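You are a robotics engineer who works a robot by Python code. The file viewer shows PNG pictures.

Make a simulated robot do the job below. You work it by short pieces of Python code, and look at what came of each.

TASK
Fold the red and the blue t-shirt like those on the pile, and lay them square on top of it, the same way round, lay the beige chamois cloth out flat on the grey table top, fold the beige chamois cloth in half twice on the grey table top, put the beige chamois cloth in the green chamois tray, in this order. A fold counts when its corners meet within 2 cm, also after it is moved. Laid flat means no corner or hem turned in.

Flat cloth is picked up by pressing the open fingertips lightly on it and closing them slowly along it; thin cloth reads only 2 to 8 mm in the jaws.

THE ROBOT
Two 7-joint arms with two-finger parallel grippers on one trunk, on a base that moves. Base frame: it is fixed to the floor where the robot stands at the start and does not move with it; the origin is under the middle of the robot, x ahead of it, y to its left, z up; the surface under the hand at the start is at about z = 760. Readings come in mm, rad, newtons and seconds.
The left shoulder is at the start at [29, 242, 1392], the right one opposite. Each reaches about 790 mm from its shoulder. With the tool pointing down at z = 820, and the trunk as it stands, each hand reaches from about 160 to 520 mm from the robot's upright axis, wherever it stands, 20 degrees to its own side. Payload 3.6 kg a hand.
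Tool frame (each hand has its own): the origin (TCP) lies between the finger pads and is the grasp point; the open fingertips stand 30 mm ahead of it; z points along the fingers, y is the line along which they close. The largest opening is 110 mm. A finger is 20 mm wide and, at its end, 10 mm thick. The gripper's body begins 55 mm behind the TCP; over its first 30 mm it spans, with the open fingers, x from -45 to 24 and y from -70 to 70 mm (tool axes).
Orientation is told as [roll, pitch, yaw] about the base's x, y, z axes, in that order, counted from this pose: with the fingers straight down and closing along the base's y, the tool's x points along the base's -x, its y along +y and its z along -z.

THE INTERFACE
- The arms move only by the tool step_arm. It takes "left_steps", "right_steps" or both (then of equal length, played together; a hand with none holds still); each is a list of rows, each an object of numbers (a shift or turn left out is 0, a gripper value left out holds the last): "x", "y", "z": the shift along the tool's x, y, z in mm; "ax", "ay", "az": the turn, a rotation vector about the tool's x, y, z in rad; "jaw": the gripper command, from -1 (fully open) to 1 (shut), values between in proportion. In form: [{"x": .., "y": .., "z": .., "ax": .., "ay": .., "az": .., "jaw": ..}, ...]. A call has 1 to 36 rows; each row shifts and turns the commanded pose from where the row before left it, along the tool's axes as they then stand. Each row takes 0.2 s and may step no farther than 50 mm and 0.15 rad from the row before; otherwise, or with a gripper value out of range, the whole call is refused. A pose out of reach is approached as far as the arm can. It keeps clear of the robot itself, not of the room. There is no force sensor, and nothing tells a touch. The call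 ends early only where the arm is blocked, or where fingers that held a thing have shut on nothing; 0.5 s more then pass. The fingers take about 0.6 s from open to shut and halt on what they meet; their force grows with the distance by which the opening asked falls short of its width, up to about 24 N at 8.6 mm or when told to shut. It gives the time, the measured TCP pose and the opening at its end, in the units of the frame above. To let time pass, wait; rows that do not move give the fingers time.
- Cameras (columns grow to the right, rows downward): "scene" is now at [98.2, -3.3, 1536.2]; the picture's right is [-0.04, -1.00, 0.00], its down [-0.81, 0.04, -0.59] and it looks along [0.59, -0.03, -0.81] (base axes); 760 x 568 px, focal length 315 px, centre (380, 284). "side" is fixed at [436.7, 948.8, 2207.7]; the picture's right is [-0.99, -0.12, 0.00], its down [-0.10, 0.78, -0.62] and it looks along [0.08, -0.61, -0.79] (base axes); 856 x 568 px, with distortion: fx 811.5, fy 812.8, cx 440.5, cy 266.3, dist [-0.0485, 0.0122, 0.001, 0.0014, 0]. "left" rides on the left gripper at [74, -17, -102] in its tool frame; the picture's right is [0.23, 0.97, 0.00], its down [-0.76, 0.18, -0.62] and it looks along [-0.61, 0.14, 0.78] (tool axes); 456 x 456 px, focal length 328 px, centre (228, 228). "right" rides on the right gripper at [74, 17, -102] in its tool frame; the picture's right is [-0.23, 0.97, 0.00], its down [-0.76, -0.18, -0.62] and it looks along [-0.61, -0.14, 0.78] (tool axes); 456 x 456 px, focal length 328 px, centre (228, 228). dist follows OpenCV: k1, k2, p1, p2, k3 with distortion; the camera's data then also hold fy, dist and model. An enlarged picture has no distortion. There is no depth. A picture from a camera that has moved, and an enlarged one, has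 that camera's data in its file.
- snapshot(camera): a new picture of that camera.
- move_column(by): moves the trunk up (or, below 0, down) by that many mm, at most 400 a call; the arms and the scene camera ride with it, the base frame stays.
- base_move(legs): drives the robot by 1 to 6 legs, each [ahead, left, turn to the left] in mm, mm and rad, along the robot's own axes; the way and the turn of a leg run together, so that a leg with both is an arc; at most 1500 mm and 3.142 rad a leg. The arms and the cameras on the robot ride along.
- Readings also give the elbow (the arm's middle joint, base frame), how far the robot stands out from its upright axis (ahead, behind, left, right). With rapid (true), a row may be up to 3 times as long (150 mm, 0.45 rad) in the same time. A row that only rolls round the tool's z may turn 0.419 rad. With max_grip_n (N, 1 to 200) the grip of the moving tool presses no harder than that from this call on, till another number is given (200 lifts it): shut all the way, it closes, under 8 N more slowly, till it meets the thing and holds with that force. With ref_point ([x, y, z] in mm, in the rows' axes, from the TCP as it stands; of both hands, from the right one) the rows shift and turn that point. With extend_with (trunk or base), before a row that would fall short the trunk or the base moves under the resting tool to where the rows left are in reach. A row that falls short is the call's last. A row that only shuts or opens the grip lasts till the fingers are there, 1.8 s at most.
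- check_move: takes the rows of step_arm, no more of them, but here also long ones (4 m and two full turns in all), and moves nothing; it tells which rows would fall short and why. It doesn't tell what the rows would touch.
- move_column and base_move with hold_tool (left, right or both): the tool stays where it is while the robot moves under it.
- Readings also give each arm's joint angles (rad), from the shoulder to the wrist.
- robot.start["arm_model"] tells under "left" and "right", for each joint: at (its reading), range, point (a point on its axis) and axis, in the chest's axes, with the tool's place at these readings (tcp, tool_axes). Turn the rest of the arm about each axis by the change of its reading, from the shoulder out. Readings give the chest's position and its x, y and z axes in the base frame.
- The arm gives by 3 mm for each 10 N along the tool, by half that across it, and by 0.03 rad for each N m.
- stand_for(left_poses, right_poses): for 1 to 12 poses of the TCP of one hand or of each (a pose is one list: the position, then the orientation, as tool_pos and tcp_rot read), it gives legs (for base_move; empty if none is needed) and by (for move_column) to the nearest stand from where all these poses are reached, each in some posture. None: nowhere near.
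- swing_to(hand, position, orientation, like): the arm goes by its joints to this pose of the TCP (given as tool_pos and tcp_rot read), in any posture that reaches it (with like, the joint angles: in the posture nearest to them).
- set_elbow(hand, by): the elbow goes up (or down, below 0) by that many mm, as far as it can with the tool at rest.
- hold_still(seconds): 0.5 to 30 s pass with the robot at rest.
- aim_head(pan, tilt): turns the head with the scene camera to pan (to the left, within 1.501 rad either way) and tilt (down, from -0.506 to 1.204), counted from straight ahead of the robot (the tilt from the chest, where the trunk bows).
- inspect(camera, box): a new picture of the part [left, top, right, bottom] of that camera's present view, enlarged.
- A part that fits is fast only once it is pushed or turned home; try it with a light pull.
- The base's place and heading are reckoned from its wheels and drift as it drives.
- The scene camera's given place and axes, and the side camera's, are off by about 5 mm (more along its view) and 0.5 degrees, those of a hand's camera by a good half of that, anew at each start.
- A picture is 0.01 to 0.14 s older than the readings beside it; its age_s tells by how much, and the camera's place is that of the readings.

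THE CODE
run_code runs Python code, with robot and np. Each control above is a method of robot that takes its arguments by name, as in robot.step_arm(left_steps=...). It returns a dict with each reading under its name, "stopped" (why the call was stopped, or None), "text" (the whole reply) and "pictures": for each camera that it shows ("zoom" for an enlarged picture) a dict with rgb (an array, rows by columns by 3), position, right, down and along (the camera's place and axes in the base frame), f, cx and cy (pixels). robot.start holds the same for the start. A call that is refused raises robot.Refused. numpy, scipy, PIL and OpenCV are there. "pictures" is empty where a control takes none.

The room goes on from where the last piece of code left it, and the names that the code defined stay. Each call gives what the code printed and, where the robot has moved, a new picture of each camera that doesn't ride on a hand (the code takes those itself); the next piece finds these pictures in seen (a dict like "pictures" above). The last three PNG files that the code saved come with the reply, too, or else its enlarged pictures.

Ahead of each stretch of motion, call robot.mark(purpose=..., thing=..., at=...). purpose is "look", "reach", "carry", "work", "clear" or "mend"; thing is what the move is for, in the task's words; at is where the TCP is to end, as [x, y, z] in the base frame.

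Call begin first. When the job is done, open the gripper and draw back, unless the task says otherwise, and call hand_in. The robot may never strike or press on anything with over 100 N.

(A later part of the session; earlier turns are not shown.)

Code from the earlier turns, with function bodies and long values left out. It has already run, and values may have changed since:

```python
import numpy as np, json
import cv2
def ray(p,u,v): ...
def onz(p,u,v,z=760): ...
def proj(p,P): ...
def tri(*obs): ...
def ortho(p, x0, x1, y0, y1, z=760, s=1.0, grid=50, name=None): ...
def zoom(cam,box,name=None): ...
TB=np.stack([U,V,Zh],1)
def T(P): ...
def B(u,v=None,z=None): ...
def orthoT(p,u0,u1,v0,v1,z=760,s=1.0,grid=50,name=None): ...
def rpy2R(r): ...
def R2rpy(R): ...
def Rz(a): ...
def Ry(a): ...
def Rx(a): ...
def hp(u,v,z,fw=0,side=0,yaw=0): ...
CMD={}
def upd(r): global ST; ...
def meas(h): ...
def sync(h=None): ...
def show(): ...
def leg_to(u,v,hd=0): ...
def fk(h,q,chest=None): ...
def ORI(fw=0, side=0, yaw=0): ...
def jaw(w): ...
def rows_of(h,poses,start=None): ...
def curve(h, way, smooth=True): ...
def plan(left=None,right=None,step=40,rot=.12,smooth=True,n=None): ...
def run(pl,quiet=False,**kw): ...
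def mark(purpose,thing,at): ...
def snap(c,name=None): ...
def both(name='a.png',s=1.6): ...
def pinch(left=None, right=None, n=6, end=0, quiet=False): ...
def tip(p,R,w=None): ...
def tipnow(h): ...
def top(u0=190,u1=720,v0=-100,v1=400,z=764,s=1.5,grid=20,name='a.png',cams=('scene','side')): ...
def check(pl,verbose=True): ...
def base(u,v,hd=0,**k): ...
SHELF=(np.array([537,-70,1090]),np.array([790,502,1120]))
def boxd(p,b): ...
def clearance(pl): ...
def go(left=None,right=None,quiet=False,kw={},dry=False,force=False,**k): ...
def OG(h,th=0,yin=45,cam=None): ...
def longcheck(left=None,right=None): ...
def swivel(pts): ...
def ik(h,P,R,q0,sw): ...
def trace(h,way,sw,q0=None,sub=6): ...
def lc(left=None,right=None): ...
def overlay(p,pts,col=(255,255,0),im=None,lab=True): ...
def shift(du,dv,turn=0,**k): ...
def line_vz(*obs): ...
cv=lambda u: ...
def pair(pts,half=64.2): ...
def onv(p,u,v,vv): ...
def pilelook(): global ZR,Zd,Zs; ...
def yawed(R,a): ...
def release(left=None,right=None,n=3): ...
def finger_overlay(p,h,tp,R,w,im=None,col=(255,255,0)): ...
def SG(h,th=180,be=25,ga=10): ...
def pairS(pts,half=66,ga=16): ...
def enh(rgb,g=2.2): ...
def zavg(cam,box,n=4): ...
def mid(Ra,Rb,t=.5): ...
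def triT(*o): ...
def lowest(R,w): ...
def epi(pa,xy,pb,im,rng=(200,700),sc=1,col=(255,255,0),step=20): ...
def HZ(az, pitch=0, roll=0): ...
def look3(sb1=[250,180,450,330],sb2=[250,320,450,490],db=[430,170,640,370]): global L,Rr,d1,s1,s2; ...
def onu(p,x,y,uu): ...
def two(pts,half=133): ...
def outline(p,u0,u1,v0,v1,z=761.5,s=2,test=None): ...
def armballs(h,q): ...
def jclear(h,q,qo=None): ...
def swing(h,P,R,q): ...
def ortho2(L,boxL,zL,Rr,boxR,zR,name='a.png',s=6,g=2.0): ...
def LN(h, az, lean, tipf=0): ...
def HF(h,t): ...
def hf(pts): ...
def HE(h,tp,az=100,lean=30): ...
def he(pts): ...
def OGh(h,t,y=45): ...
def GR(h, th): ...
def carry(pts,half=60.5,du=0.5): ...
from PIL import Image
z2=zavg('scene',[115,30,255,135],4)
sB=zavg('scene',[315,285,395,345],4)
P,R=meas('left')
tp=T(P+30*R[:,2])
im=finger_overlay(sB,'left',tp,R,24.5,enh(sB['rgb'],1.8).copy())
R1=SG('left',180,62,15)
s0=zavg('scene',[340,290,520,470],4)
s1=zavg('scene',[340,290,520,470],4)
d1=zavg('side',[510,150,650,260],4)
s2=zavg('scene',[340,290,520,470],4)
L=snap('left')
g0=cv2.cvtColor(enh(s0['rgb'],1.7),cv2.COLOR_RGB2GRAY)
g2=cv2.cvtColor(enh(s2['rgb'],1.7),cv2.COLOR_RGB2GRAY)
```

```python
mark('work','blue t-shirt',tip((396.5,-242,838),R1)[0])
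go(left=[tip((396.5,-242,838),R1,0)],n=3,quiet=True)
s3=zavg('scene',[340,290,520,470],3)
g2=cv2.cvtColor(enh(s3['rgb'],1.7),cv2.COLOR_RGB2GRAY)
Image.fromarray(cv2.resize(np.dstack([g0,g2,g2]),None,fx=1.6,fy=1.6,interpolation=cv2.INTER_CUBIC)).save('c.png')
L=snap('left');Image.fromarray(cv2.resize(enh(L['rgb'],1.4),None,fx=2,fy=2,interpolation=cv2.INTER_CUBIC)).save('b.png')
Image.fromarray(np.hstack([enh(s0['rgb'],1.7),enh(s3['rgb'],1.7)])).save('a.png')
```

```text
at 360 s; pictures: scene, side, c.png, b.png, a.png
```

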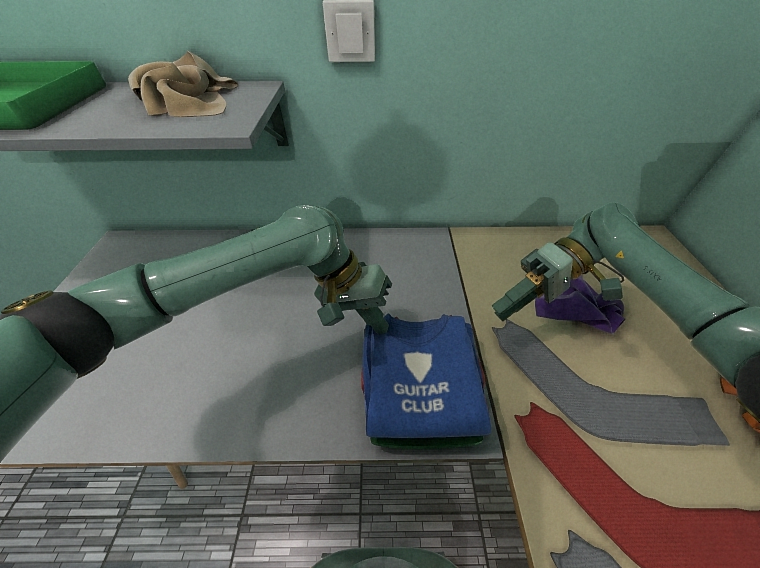

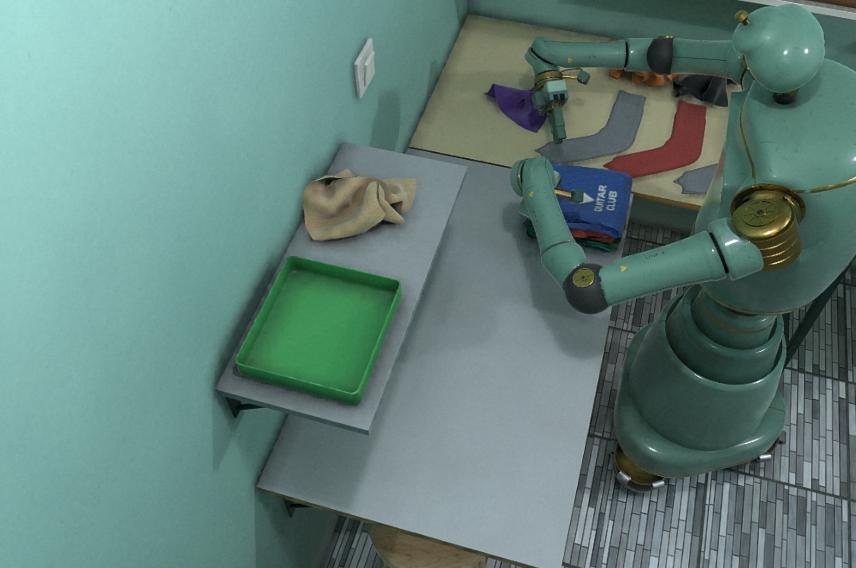

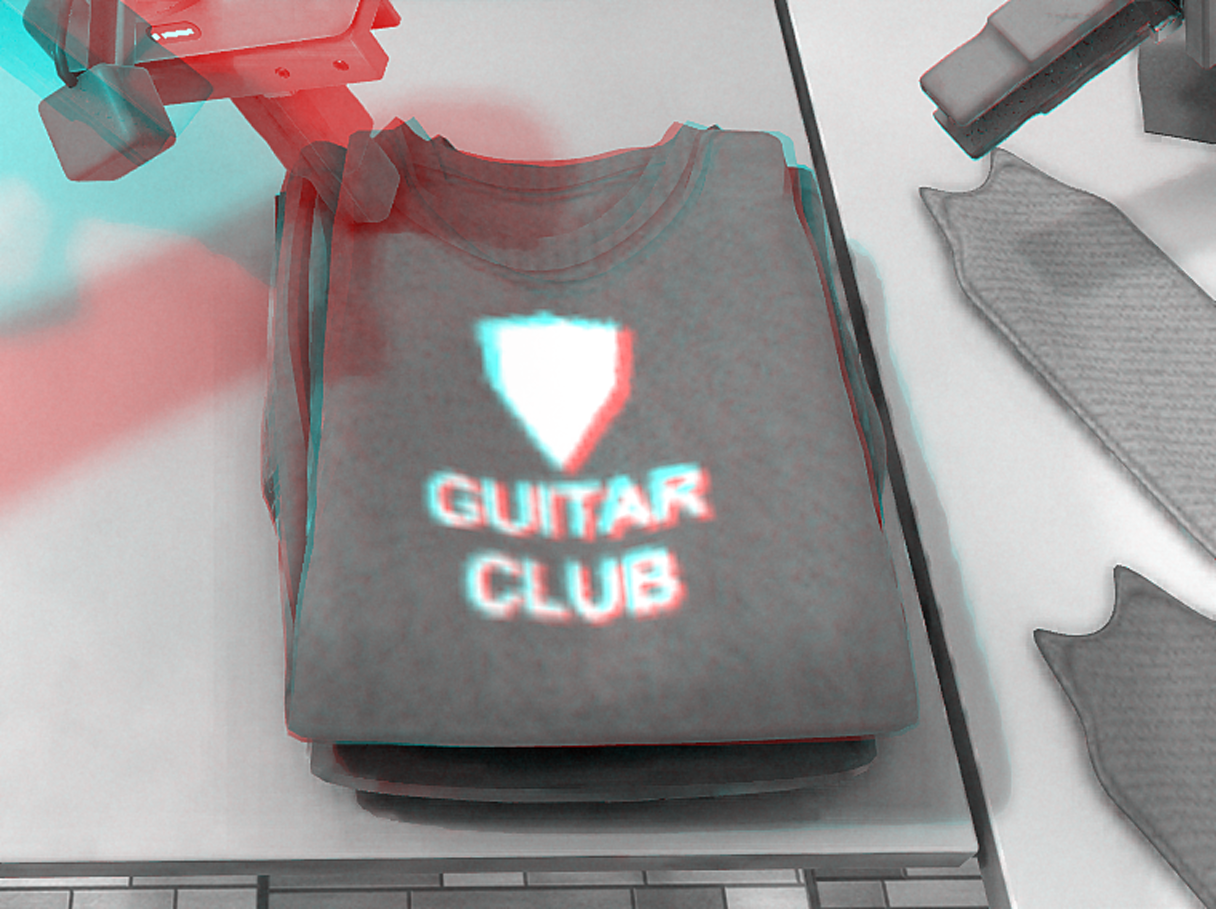

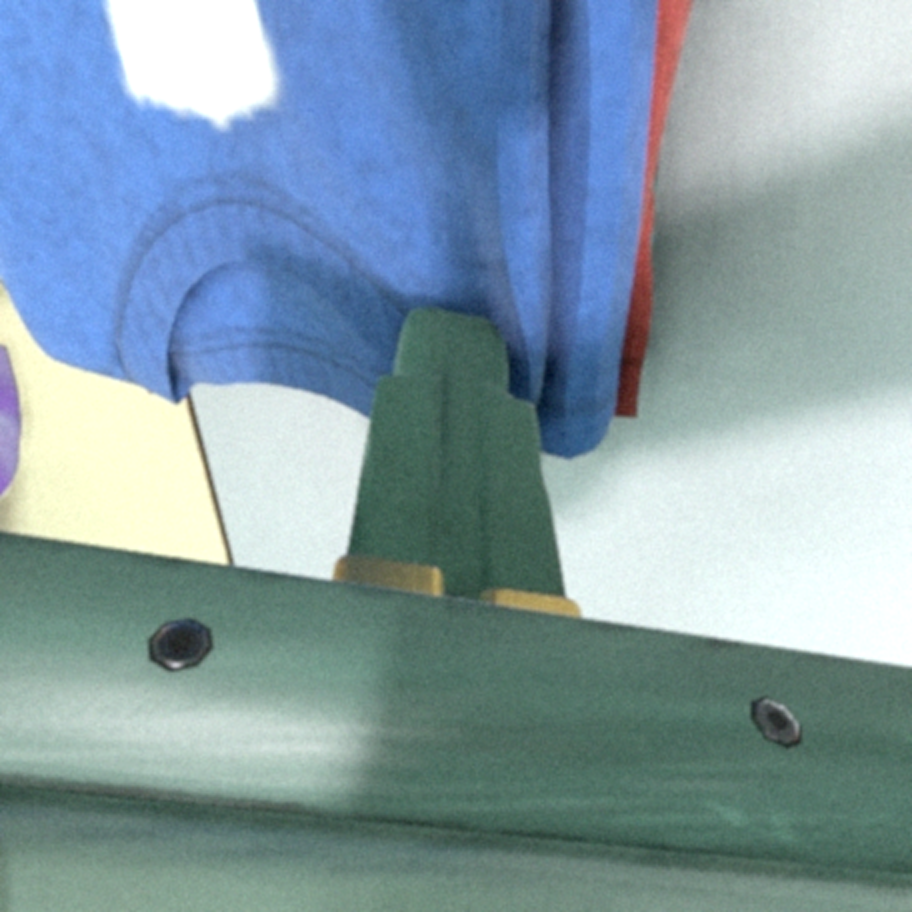

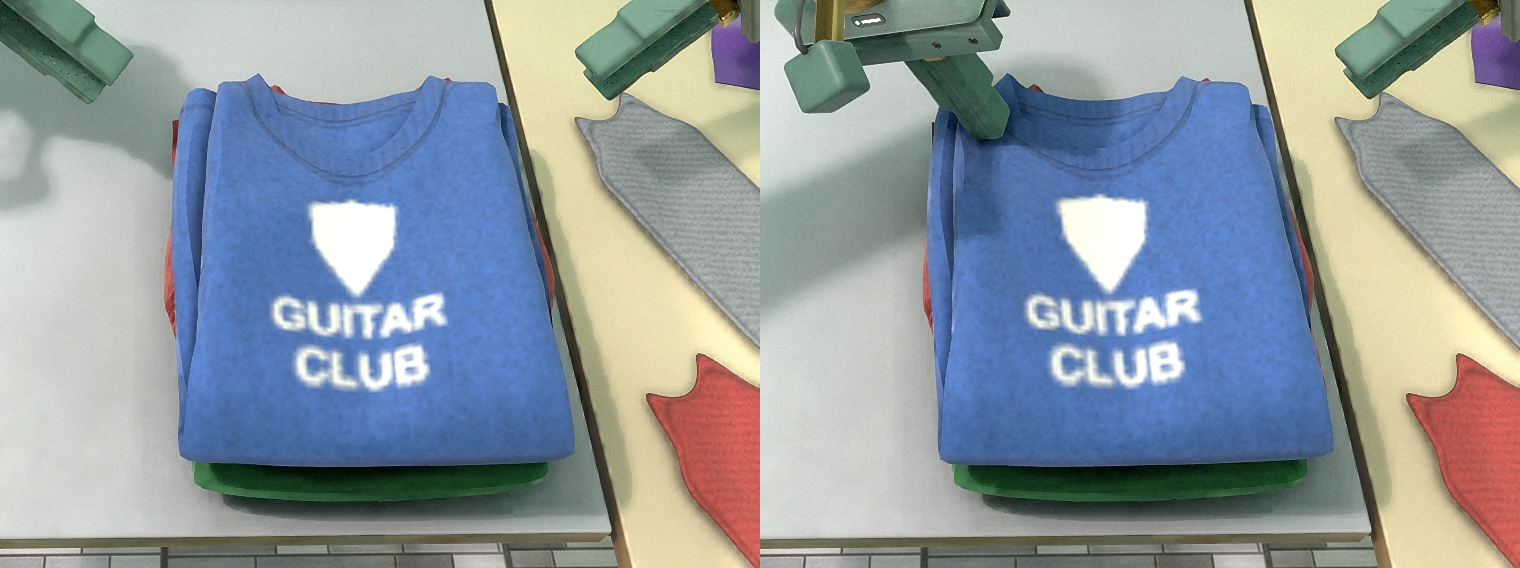

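```python
RL=ORI(15,-22,-30);RR=ORI(15,25,30)
mark('clear','blue t-shirt',tip((335,-110,950),RL)[0])
R0r=CMD['right'][1];tr=tipnow('right');print(tr)
go(left=[tip((396.5,-243,862),R1,0),tip((375,-200,915),mid(R1,RL,.45),15),tip((335,-110,950),RL,36)],
   right=[tip((402,-441,876),mid(R0r,RR,.08),24),tip((375,-452,915),mid(R0r,RR,.5),30),tip((335,-450,950),RR,36)],step=[14,35,45])
s4=zavg('scene',[340,290,520,470],4)
Image.fromarray(np.hstack([enh(s0['rgb'],1.7),enh(s4['rgb'],1.7)])).save('a.png')
L,Rr=both('b.png')
```

```text
[ 403.9 -437.5  867.4]
left tcp [ 327.6 -100.5  976.8] cmd [327.2 -99.1 976.9] open 36.0 elbow [ 186.   239.5 1102.9] q [1.389, 0.965, -1.239, 2.365, 1.738, -1.567, 1.349]
right tcp [ 328.3 -464.   976. ] cmd [ 327.2 -462.2  976.3] open 36.0 elbow [ 109.7 -761.2 1055.9] q [0.791, 1.126, -0.565, 2.363, 1.878, -1.663, 1.056]
t 362.4 stopped None base [ -78.  -244.2] 0.57 chest [ -19.9 -245.6 1165.3]
at 362 s; pictures: scene, side, a.png, b.png
```

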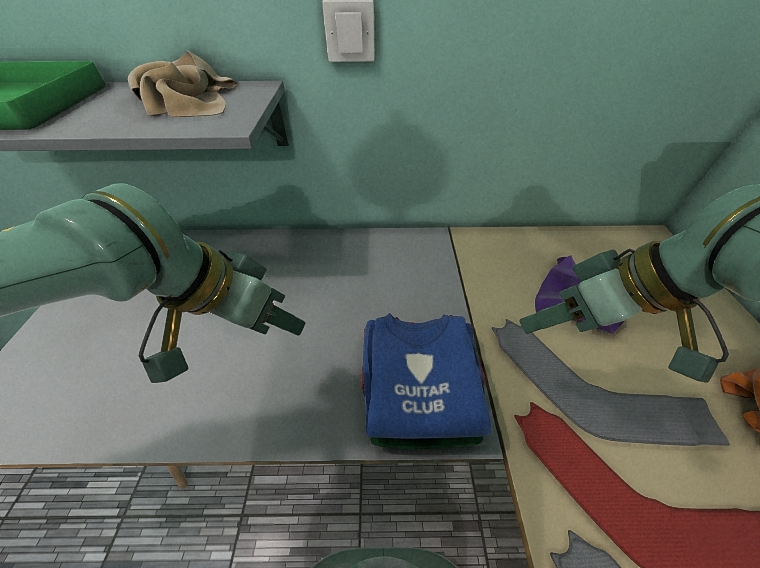

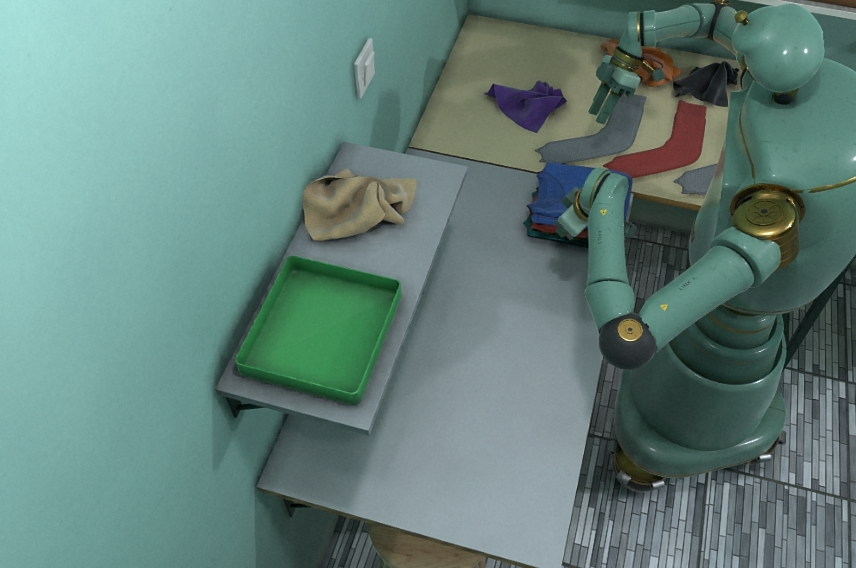

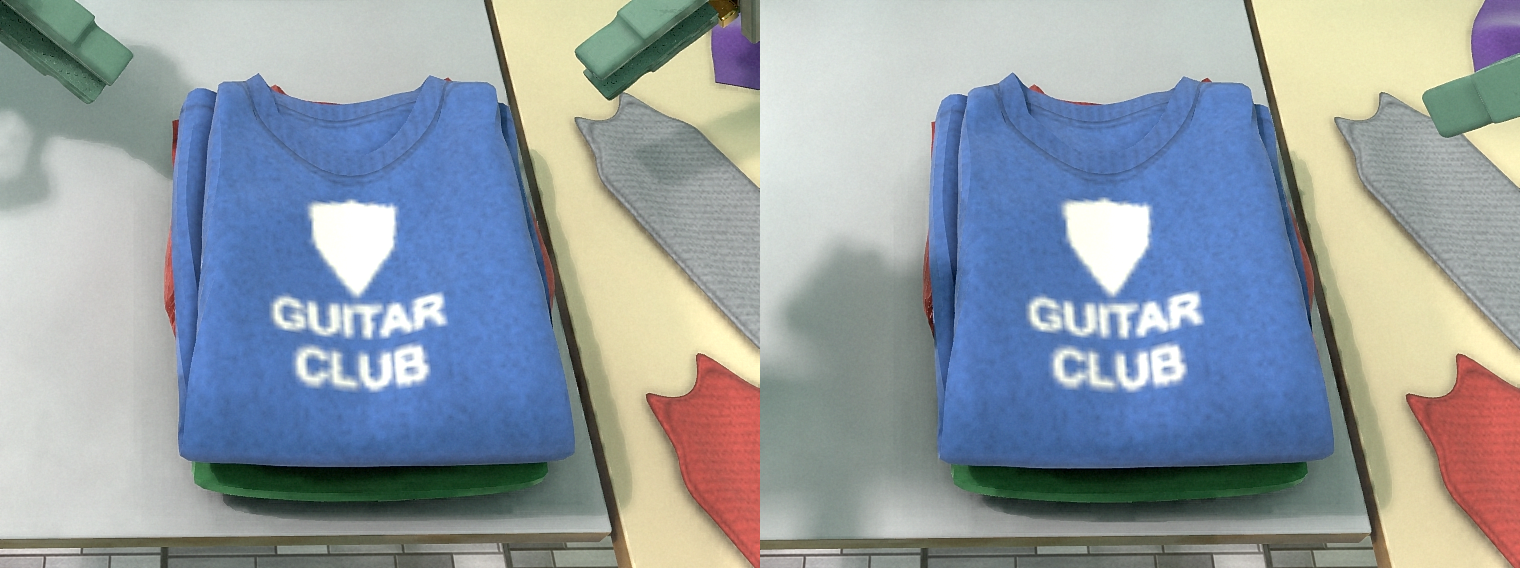

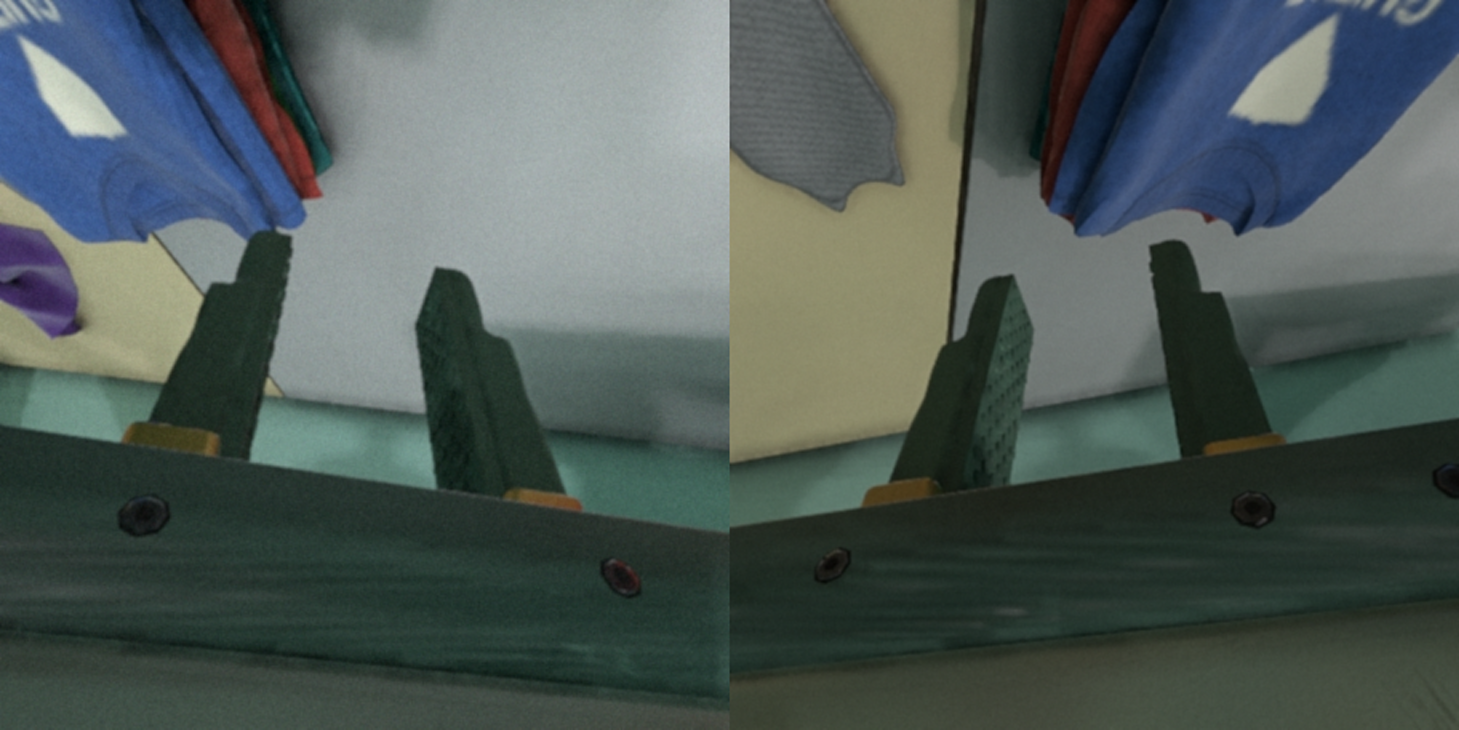

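```python
mark('reach','beige chamois cloth',(355,-115,1205))
base(-55,95,0)
r=upd(robot.move_column(by=230));sync();print(r['stopped']);show()
p=snap('scene')
uv=proj(p,[B(u,v,z) for u in(590,790) for v in(-30,220) for z in (1117,1190)]);print(uv.min(0),uv.max(0))
```

```text
left tcp [352.5 234.1 976.9] cmd [352.5 234.1 976.9] open 36.0 elbow [ 213.9  574.6 1103. ] q [1.389, 0.965, -1.239, 2.363, 1.74, -1.567, 1.351]
right tcp [ 349.7 -129.2  976.2] cmd [ 349.7 -129.2  976.2] open 36.0 elbow [ 130.2 -424.1 1056.1] q [0.792, 1.126, -0.565, 2.361, 1.88, -1.663, 1.056]
t 364.8 stopped None base [-60.3  90.3] -0.4 chest [   3.5   91.5 1165.4]
None
left tcp [ 352.2  234.5 1206.3] cmd [ 352.2  234.5 1206.3] open 36.0 elbow [ 179.3  563.3 1346. ] q [1.33, 0.909, -1.323, 2.168, 1.756, -1.484, 1.196]
right tcp [ 350.3 -128.2 1205.5] cmd [ 350.3 -128.2 1205.5] open 36.0 elbow [ 112.3 -418.8 1318. ] q [0.981, 1.114, -0.929, 2.166, 1.864, -1.515, 0.929]
t 368.3 stopped None base [-60.3  90.4] -0.4 chest [ -47.4   92.4 1395.6]
[315.80708864 149.95280976] [441.36972515 226.42269437]
at 368 s; pictures: scene, side
```

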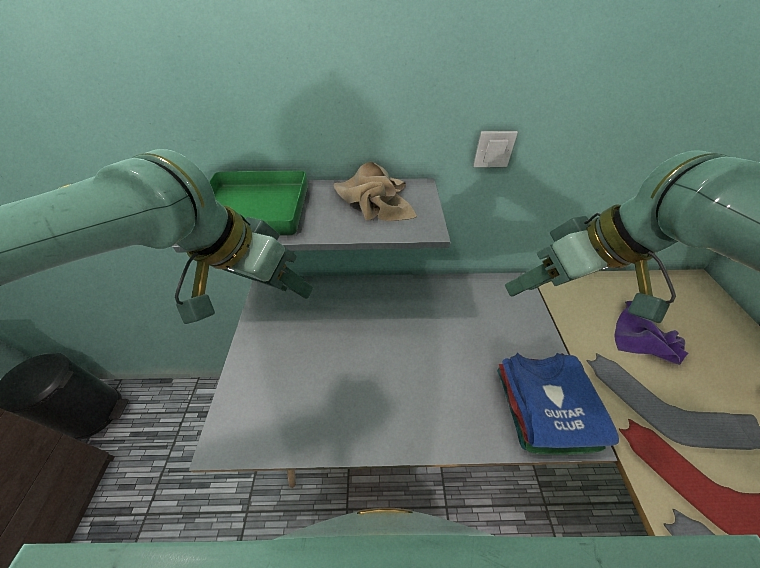

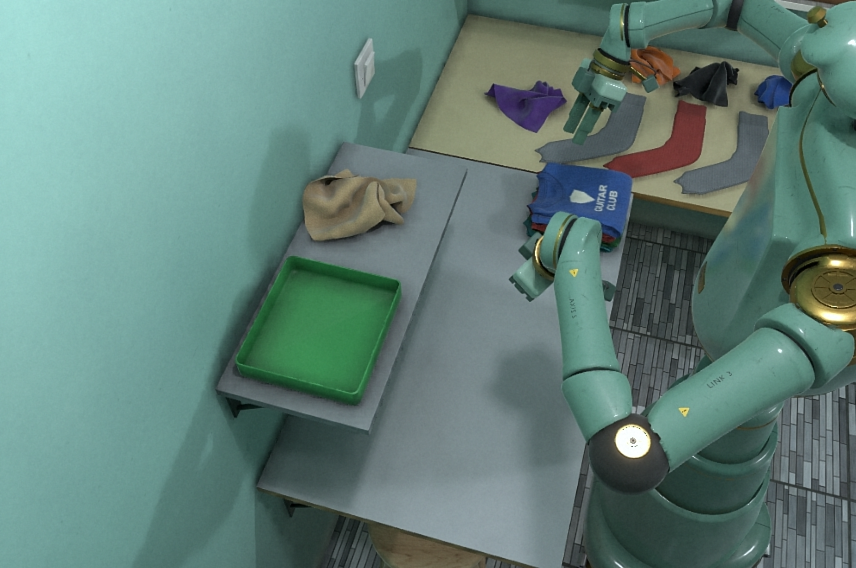

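```python
c1=zavg('scene',[325,152,425,227],8)
Image.fromarray(cv2.resize(enh(c1['rgb'],1.6),None,fx=1.7,fy=1.7,interpolation=cv2.INTER_CUBIC)).save('a.png')
c3=zavg('side',[295,160,425,247],8)
Image.fromarray(cv2.resize(enh(c3['rgb'],1.5),None,fx=1.6,fy=1.6,interpolation=cv2.INTER_CUBIC)).save('b.png')
Image.fromarray(cv2.resize(enh(z2['rgb'],1.4),None,fx=1.7,fy=1.7,interpolation=cv2.INTER_CUBIC)).save('c.png')
print(T(c1['position']),T(z2['position']),T(c3['position']))
```

```text
[  45.9   92.4 1546.8] [  88.  -244.5 1313.6] [ 289.  1003.7 2207.7]
at 368 s; pictures: a.png, b.png, c.png
```

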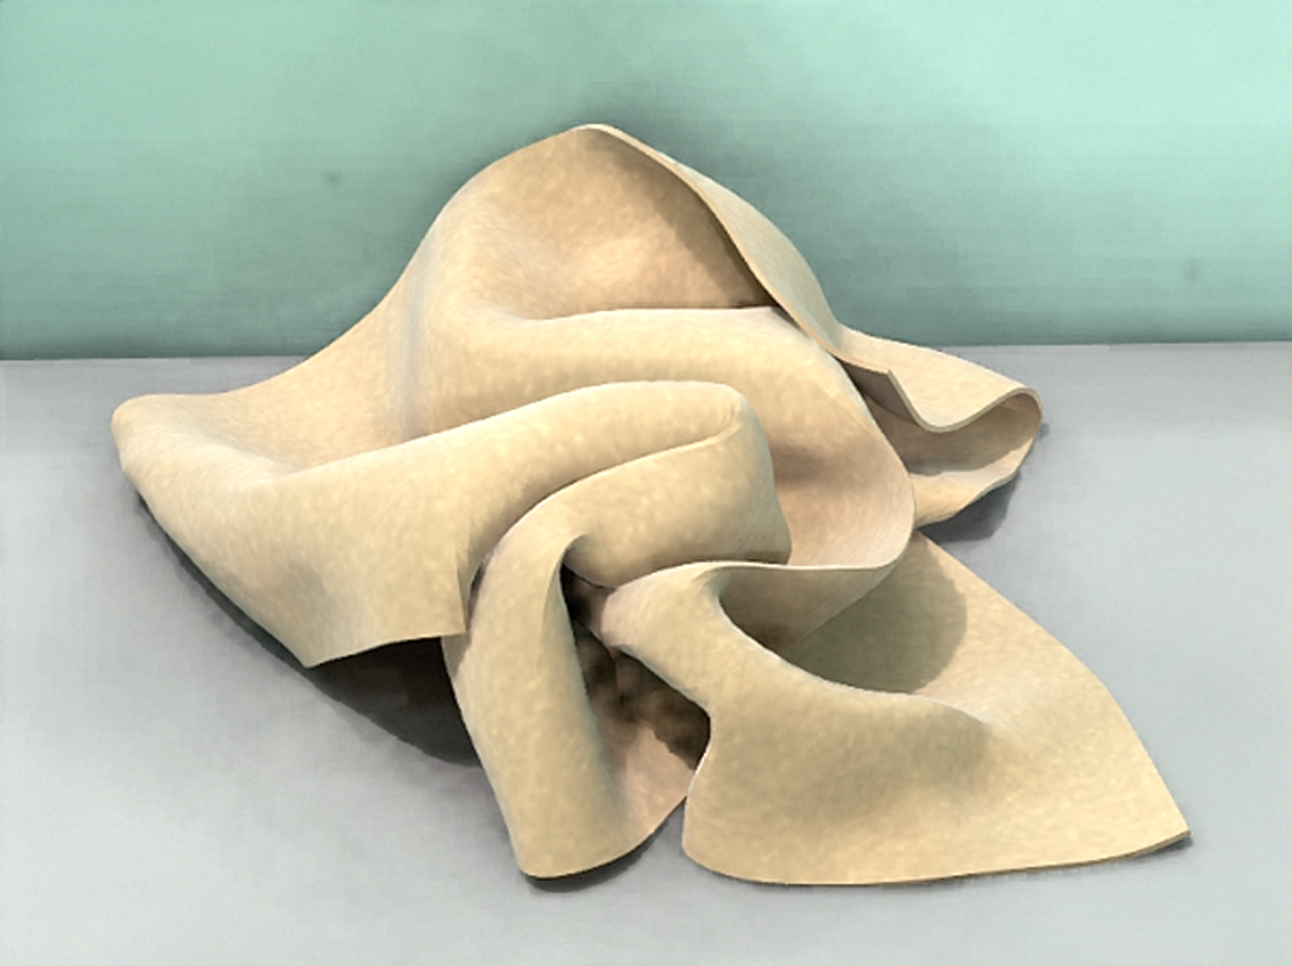

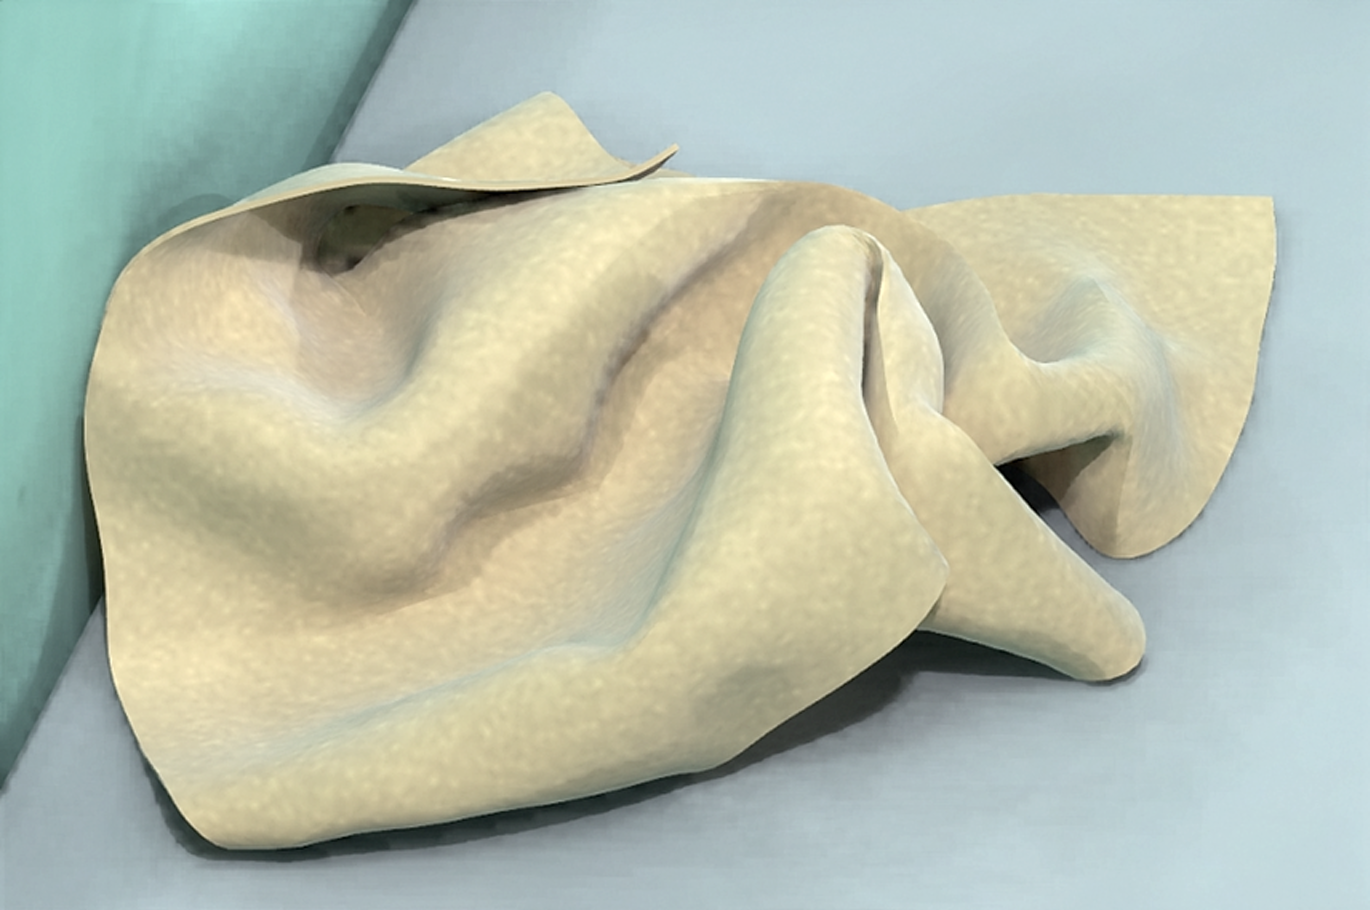

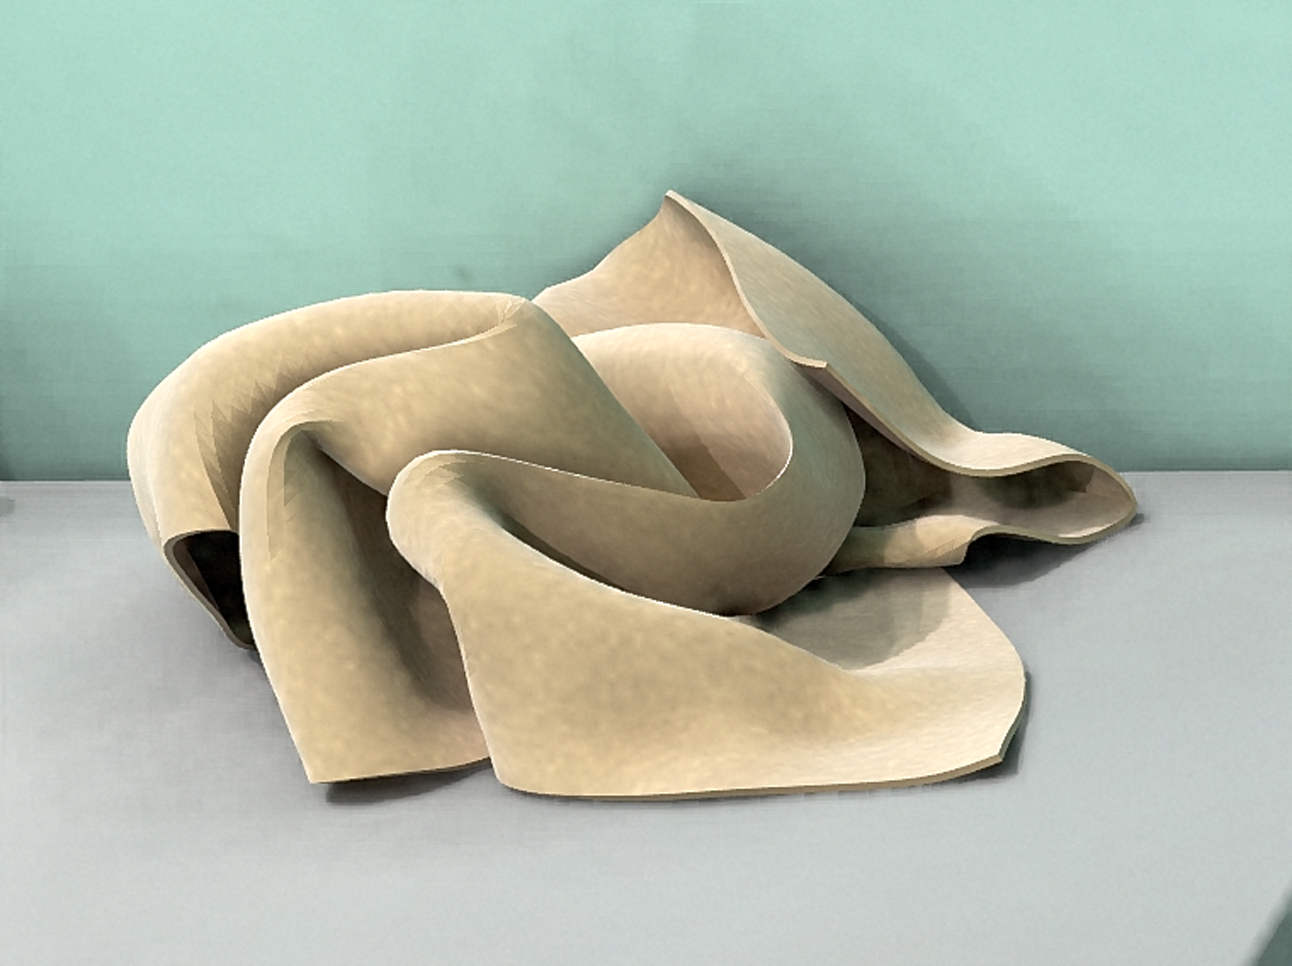

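```python
def o(p,x,y,s): return (p,x/s,y/s)
pts={'C':((890,372),(825,365),(676,148)),'Ckink':((843,358),(793,358),(632,175)),'A':((1187,833),(999,758),(1274,198)),'loop':((1040,405),(1135,505),(548,94)),'peak':((598,127),(670,192),(135,262))}
for k,(a,b,c) in pts.items():
    print(k,'c1+z2',triT(o(c1,*a,1.7),o(z2,*b,1.7)),'c1+side',triT(o(c1,*a,1.7),o(c3,*c,1.6)))
print('dip',triT(o(c1,930,428,1.7),o(z2,955,471,1.7)))
print('redge',triT(o(c1,905,400,1.7),o(z2,880,420,1.7)))
print('bedge',triT(o(c1,790,312,1.7),o(z2,760,325,1.7)))
print('A2',triT(o(c1,1100,680,1.7),o(z2,1024,665,1.7)))
print('Afront',triT(o(c1,700,865,1.7),o(z2,503,785,1.7)))
print('shelf z check', T(onz(c1,1190/1.7,842/1.7,1117)), T(onz(z2,1018/1.7,772/1.7,1117)))
for h in('left','right'):
    print([np.round(j['range'],2).tolist() for j in robot.start['arm_model'][h]['joints']] if 'joints' in robot.start['arm_model'][h] else robot.start['arm_model'][h].keys())
print(SHELF)
```

```text
C c1+z2 (array([ 715.3,   59.6, 1151.6]), [0.2, 0.2]) c1+side (array([ 706.1,   55.8, 1163.8]), [7.1, 7.1])
Ckink c1+z2 (array([ 721. ,   67.9, 1151.2]), [0.1, 0.1]) c1+side (array([ 711.2,   64.1, 1163.7]), [7.2, 7.2])
A c1+z2 (array([ 624.2,    9.5, 1117. ]), [0.2, 0.2]) c1+side (array([ 614.1,    7.6, 1130.8]), [6.2, 6.2])
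loop c1+z2 (array([ 762.1,   27.9, 1115.9]), [1.1, 1.1]) c1+side (array([ 743.2,   24.8, 1135.7]), [7.9, 7.9])
peak c1+z2 (array([ 787.1,  113.5, 1161.9]), [0.5, 0.5]) c1+side (array([ 783.7,  109.8, 1168.8]), [6.3, 6.3])
dip (array([ 733.9,   50.6, 1129. ]), [0.0, 0.0])
redge (array([ 723. ,   56.3, 1141. ]), [0.5, 0.5])
bedge (array([ 732.6,   77.6, 1153.6]), [0.2, 0.2])
A2 (array([ 671.8,   21.4, 1115.5]), [0.1, 0.1])
Afront (array([ 617.9,   94.1, 1114.8]), [0.3, 0.3])
shelf z check [ 621.8    9.  1117. ] [ 617.5    4.  1117. ]
dict_keys(['at', 'range', 'point', 'axis', 'slides', 'tcp', 'tool_axes'])
dict_keys(['at', 'range', 'point', 'axis', 'slides', 'tcp', 'tool_axes'])
(array([ 537,  -70, 1090]), array([ 790,  502, 1120]))
at 368 s; pictures: none, as the robot has not moved
```

```python
RA=yawed(ORI(33,0,0),12)
print(RA.T@TB)
print(lc(right=[tip((520,-50,1200),mid(CMD['right'][1],RA,.7)),tip((612,18,1160),RA),tip((640,25,1116),RA)]))
mark('reach','beige chamois cloth',tip((640,25,1116),RA)[0])
go(right=[tip((500,-45,1195),mid(CMD['right'][1],RA,.65),36),tip((612,18,1160),RA,36)],step=45)
Rr=zavg('right',[0,0,456,456],4);c4=zavg('scene',[350,170,450,245],4)
Image.fromarray(cv2.resize(enh(Rr['rgb'],1.5),None,fx=2,fy=2,interpolation=cv2.INTER_CUBIC)).save('a.png')
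Image.fromarray(np.hstack([orthoT(c1,590,720,-30,110,z=1115,s=5,grid=10),orthoT(Rr,590,720,-30,110,z=1115,s=5,grid=10)])).save('b.png')
Image.fromarray(enh(c4['rgb'],1.5)).save('c.png')
```

```text
[[-0.8203436  -0.17436942 -0.54463904]
 [-0.20791169  0.9781476   0.        ]
 [ 0.53273737  0.11323682 -0.83867057]]
every row is in reach
left tcp [ 352.4  235.1 1206.7] cmd [ 352.2  234.5 1206.3] open 36.0 elbow [ 179.3  563.3 1346. ] q [1.33, 0.911, -1.323, 2.166, 1.758, -1.484, 1.194]
right tcp [ 596.6   15.6 1186.3] cmd [ 596.    14.6 1185.2] open 36.0 elbow [ 271.2 -187.2 1311. ] q [1.281, 0.206, -1.131, 1.084, 1.241, -1.48, 1.012]
t 370.9 stopped None base [-60.3  90.4] -0.4 chest [ -47.8   92.6 1395.7]
at 371 s; pictures: scene, side, a.png, b.png, c.png
```

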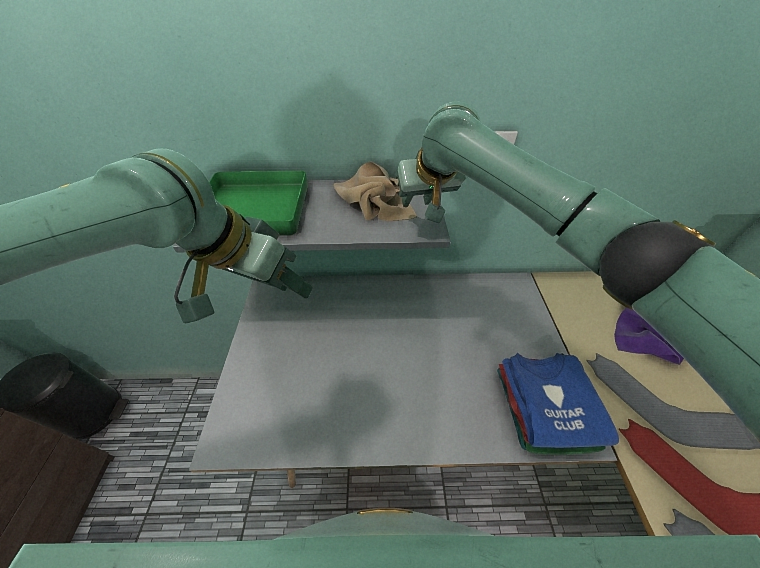

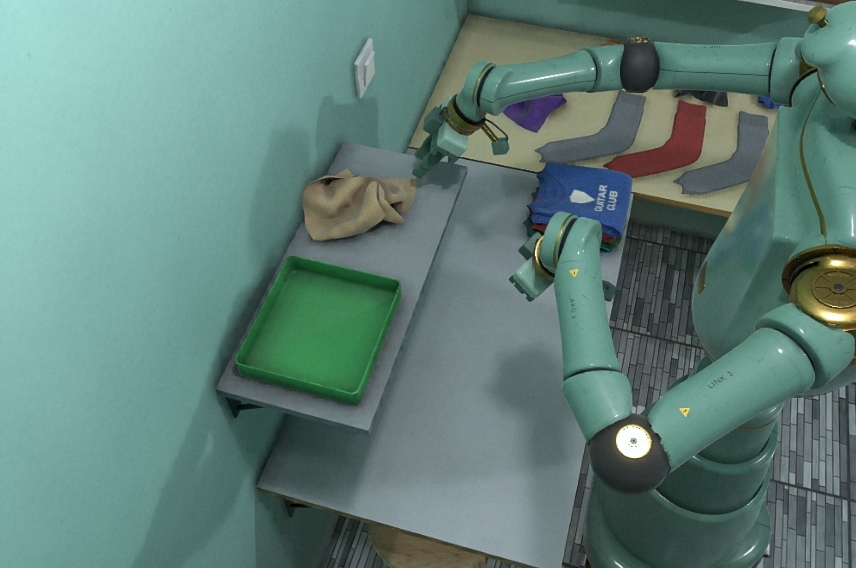

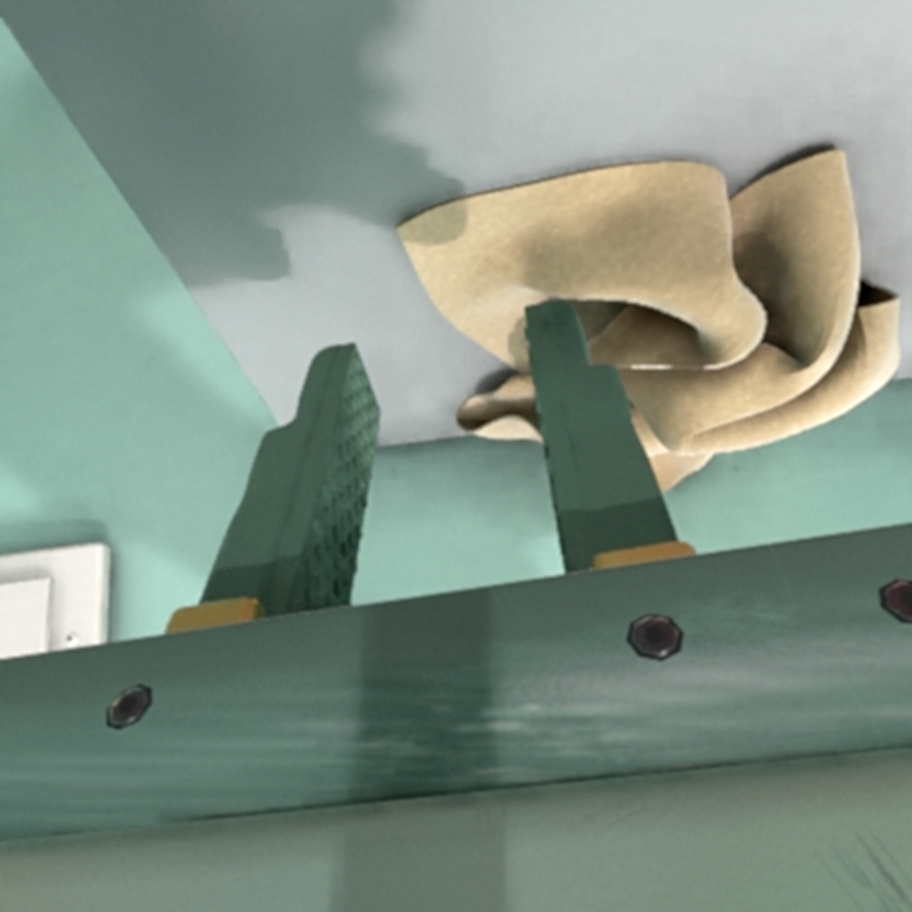

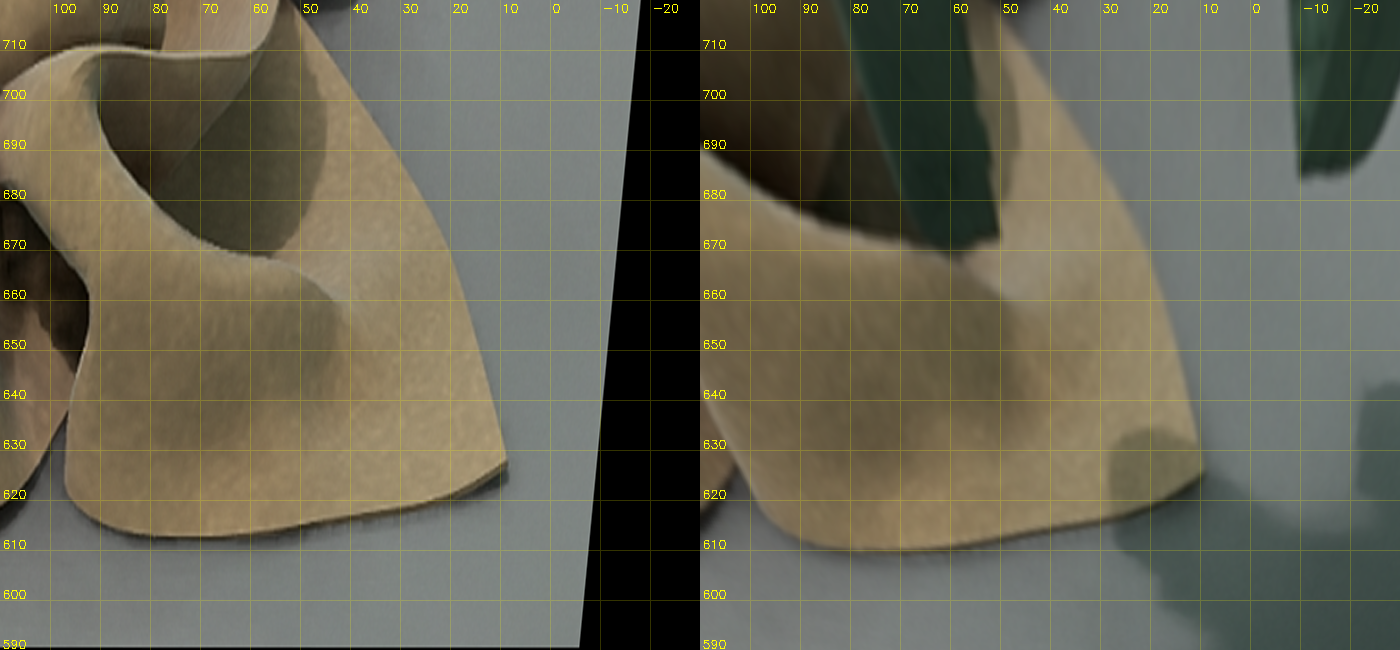

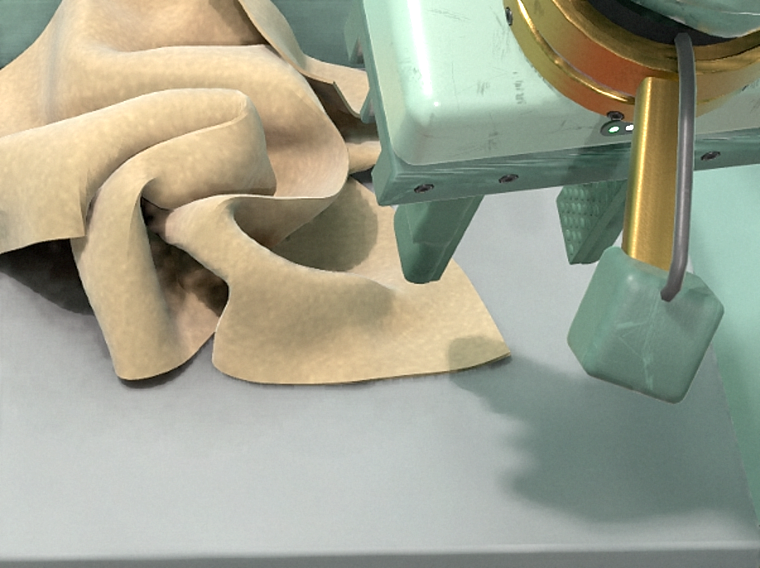

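```python
tA=np.array([641.5,26.3,1114.0])
mark('reach','beige chamois cloth',tip(tA,RA)[0])
go(right=[tip((638,25.5,1134),RA,33),tip(tA,RA,33)],step=[20,9])
Rr=zavg('right',[0,0,456,456],2)
Image.fromarray(cv2.resize(enh(Rr['rgb'],1.5),None,fx=2,fy=2,interpolation=cv2.INTER_CUBIC)).save('a.png')
c4=zavg('scene',[350,170,450,245],2);Image.fromarray(enh(c4['rgb'],1.5)).save('c.png')
```

```text
left tcp [ 350.8  234.8 1207.4] cmd [ 352.2  234.5 1206.3] open 36.0 elbow [ 179.3  563.3 1346. ] q [1.328, 0.911, -1.323, 2.166, 1.756, -1.482, 1.194]
right tcp [ 625.4   24.1 1146.3] cmd [ 625.5   22.9 1139.2] open 32.9 elbow [ 273.7 -142.6 1310.1] q [1.278, 0.063, -1.131, 0.747, 1.166, -1.257, 0.798]
t 372.3 stopped None base [-60.3  90.4] -0.4 chest [ -49.6   92.4 1396.2]
at 372 s; pictures: scene, side, a.png, c.png
```

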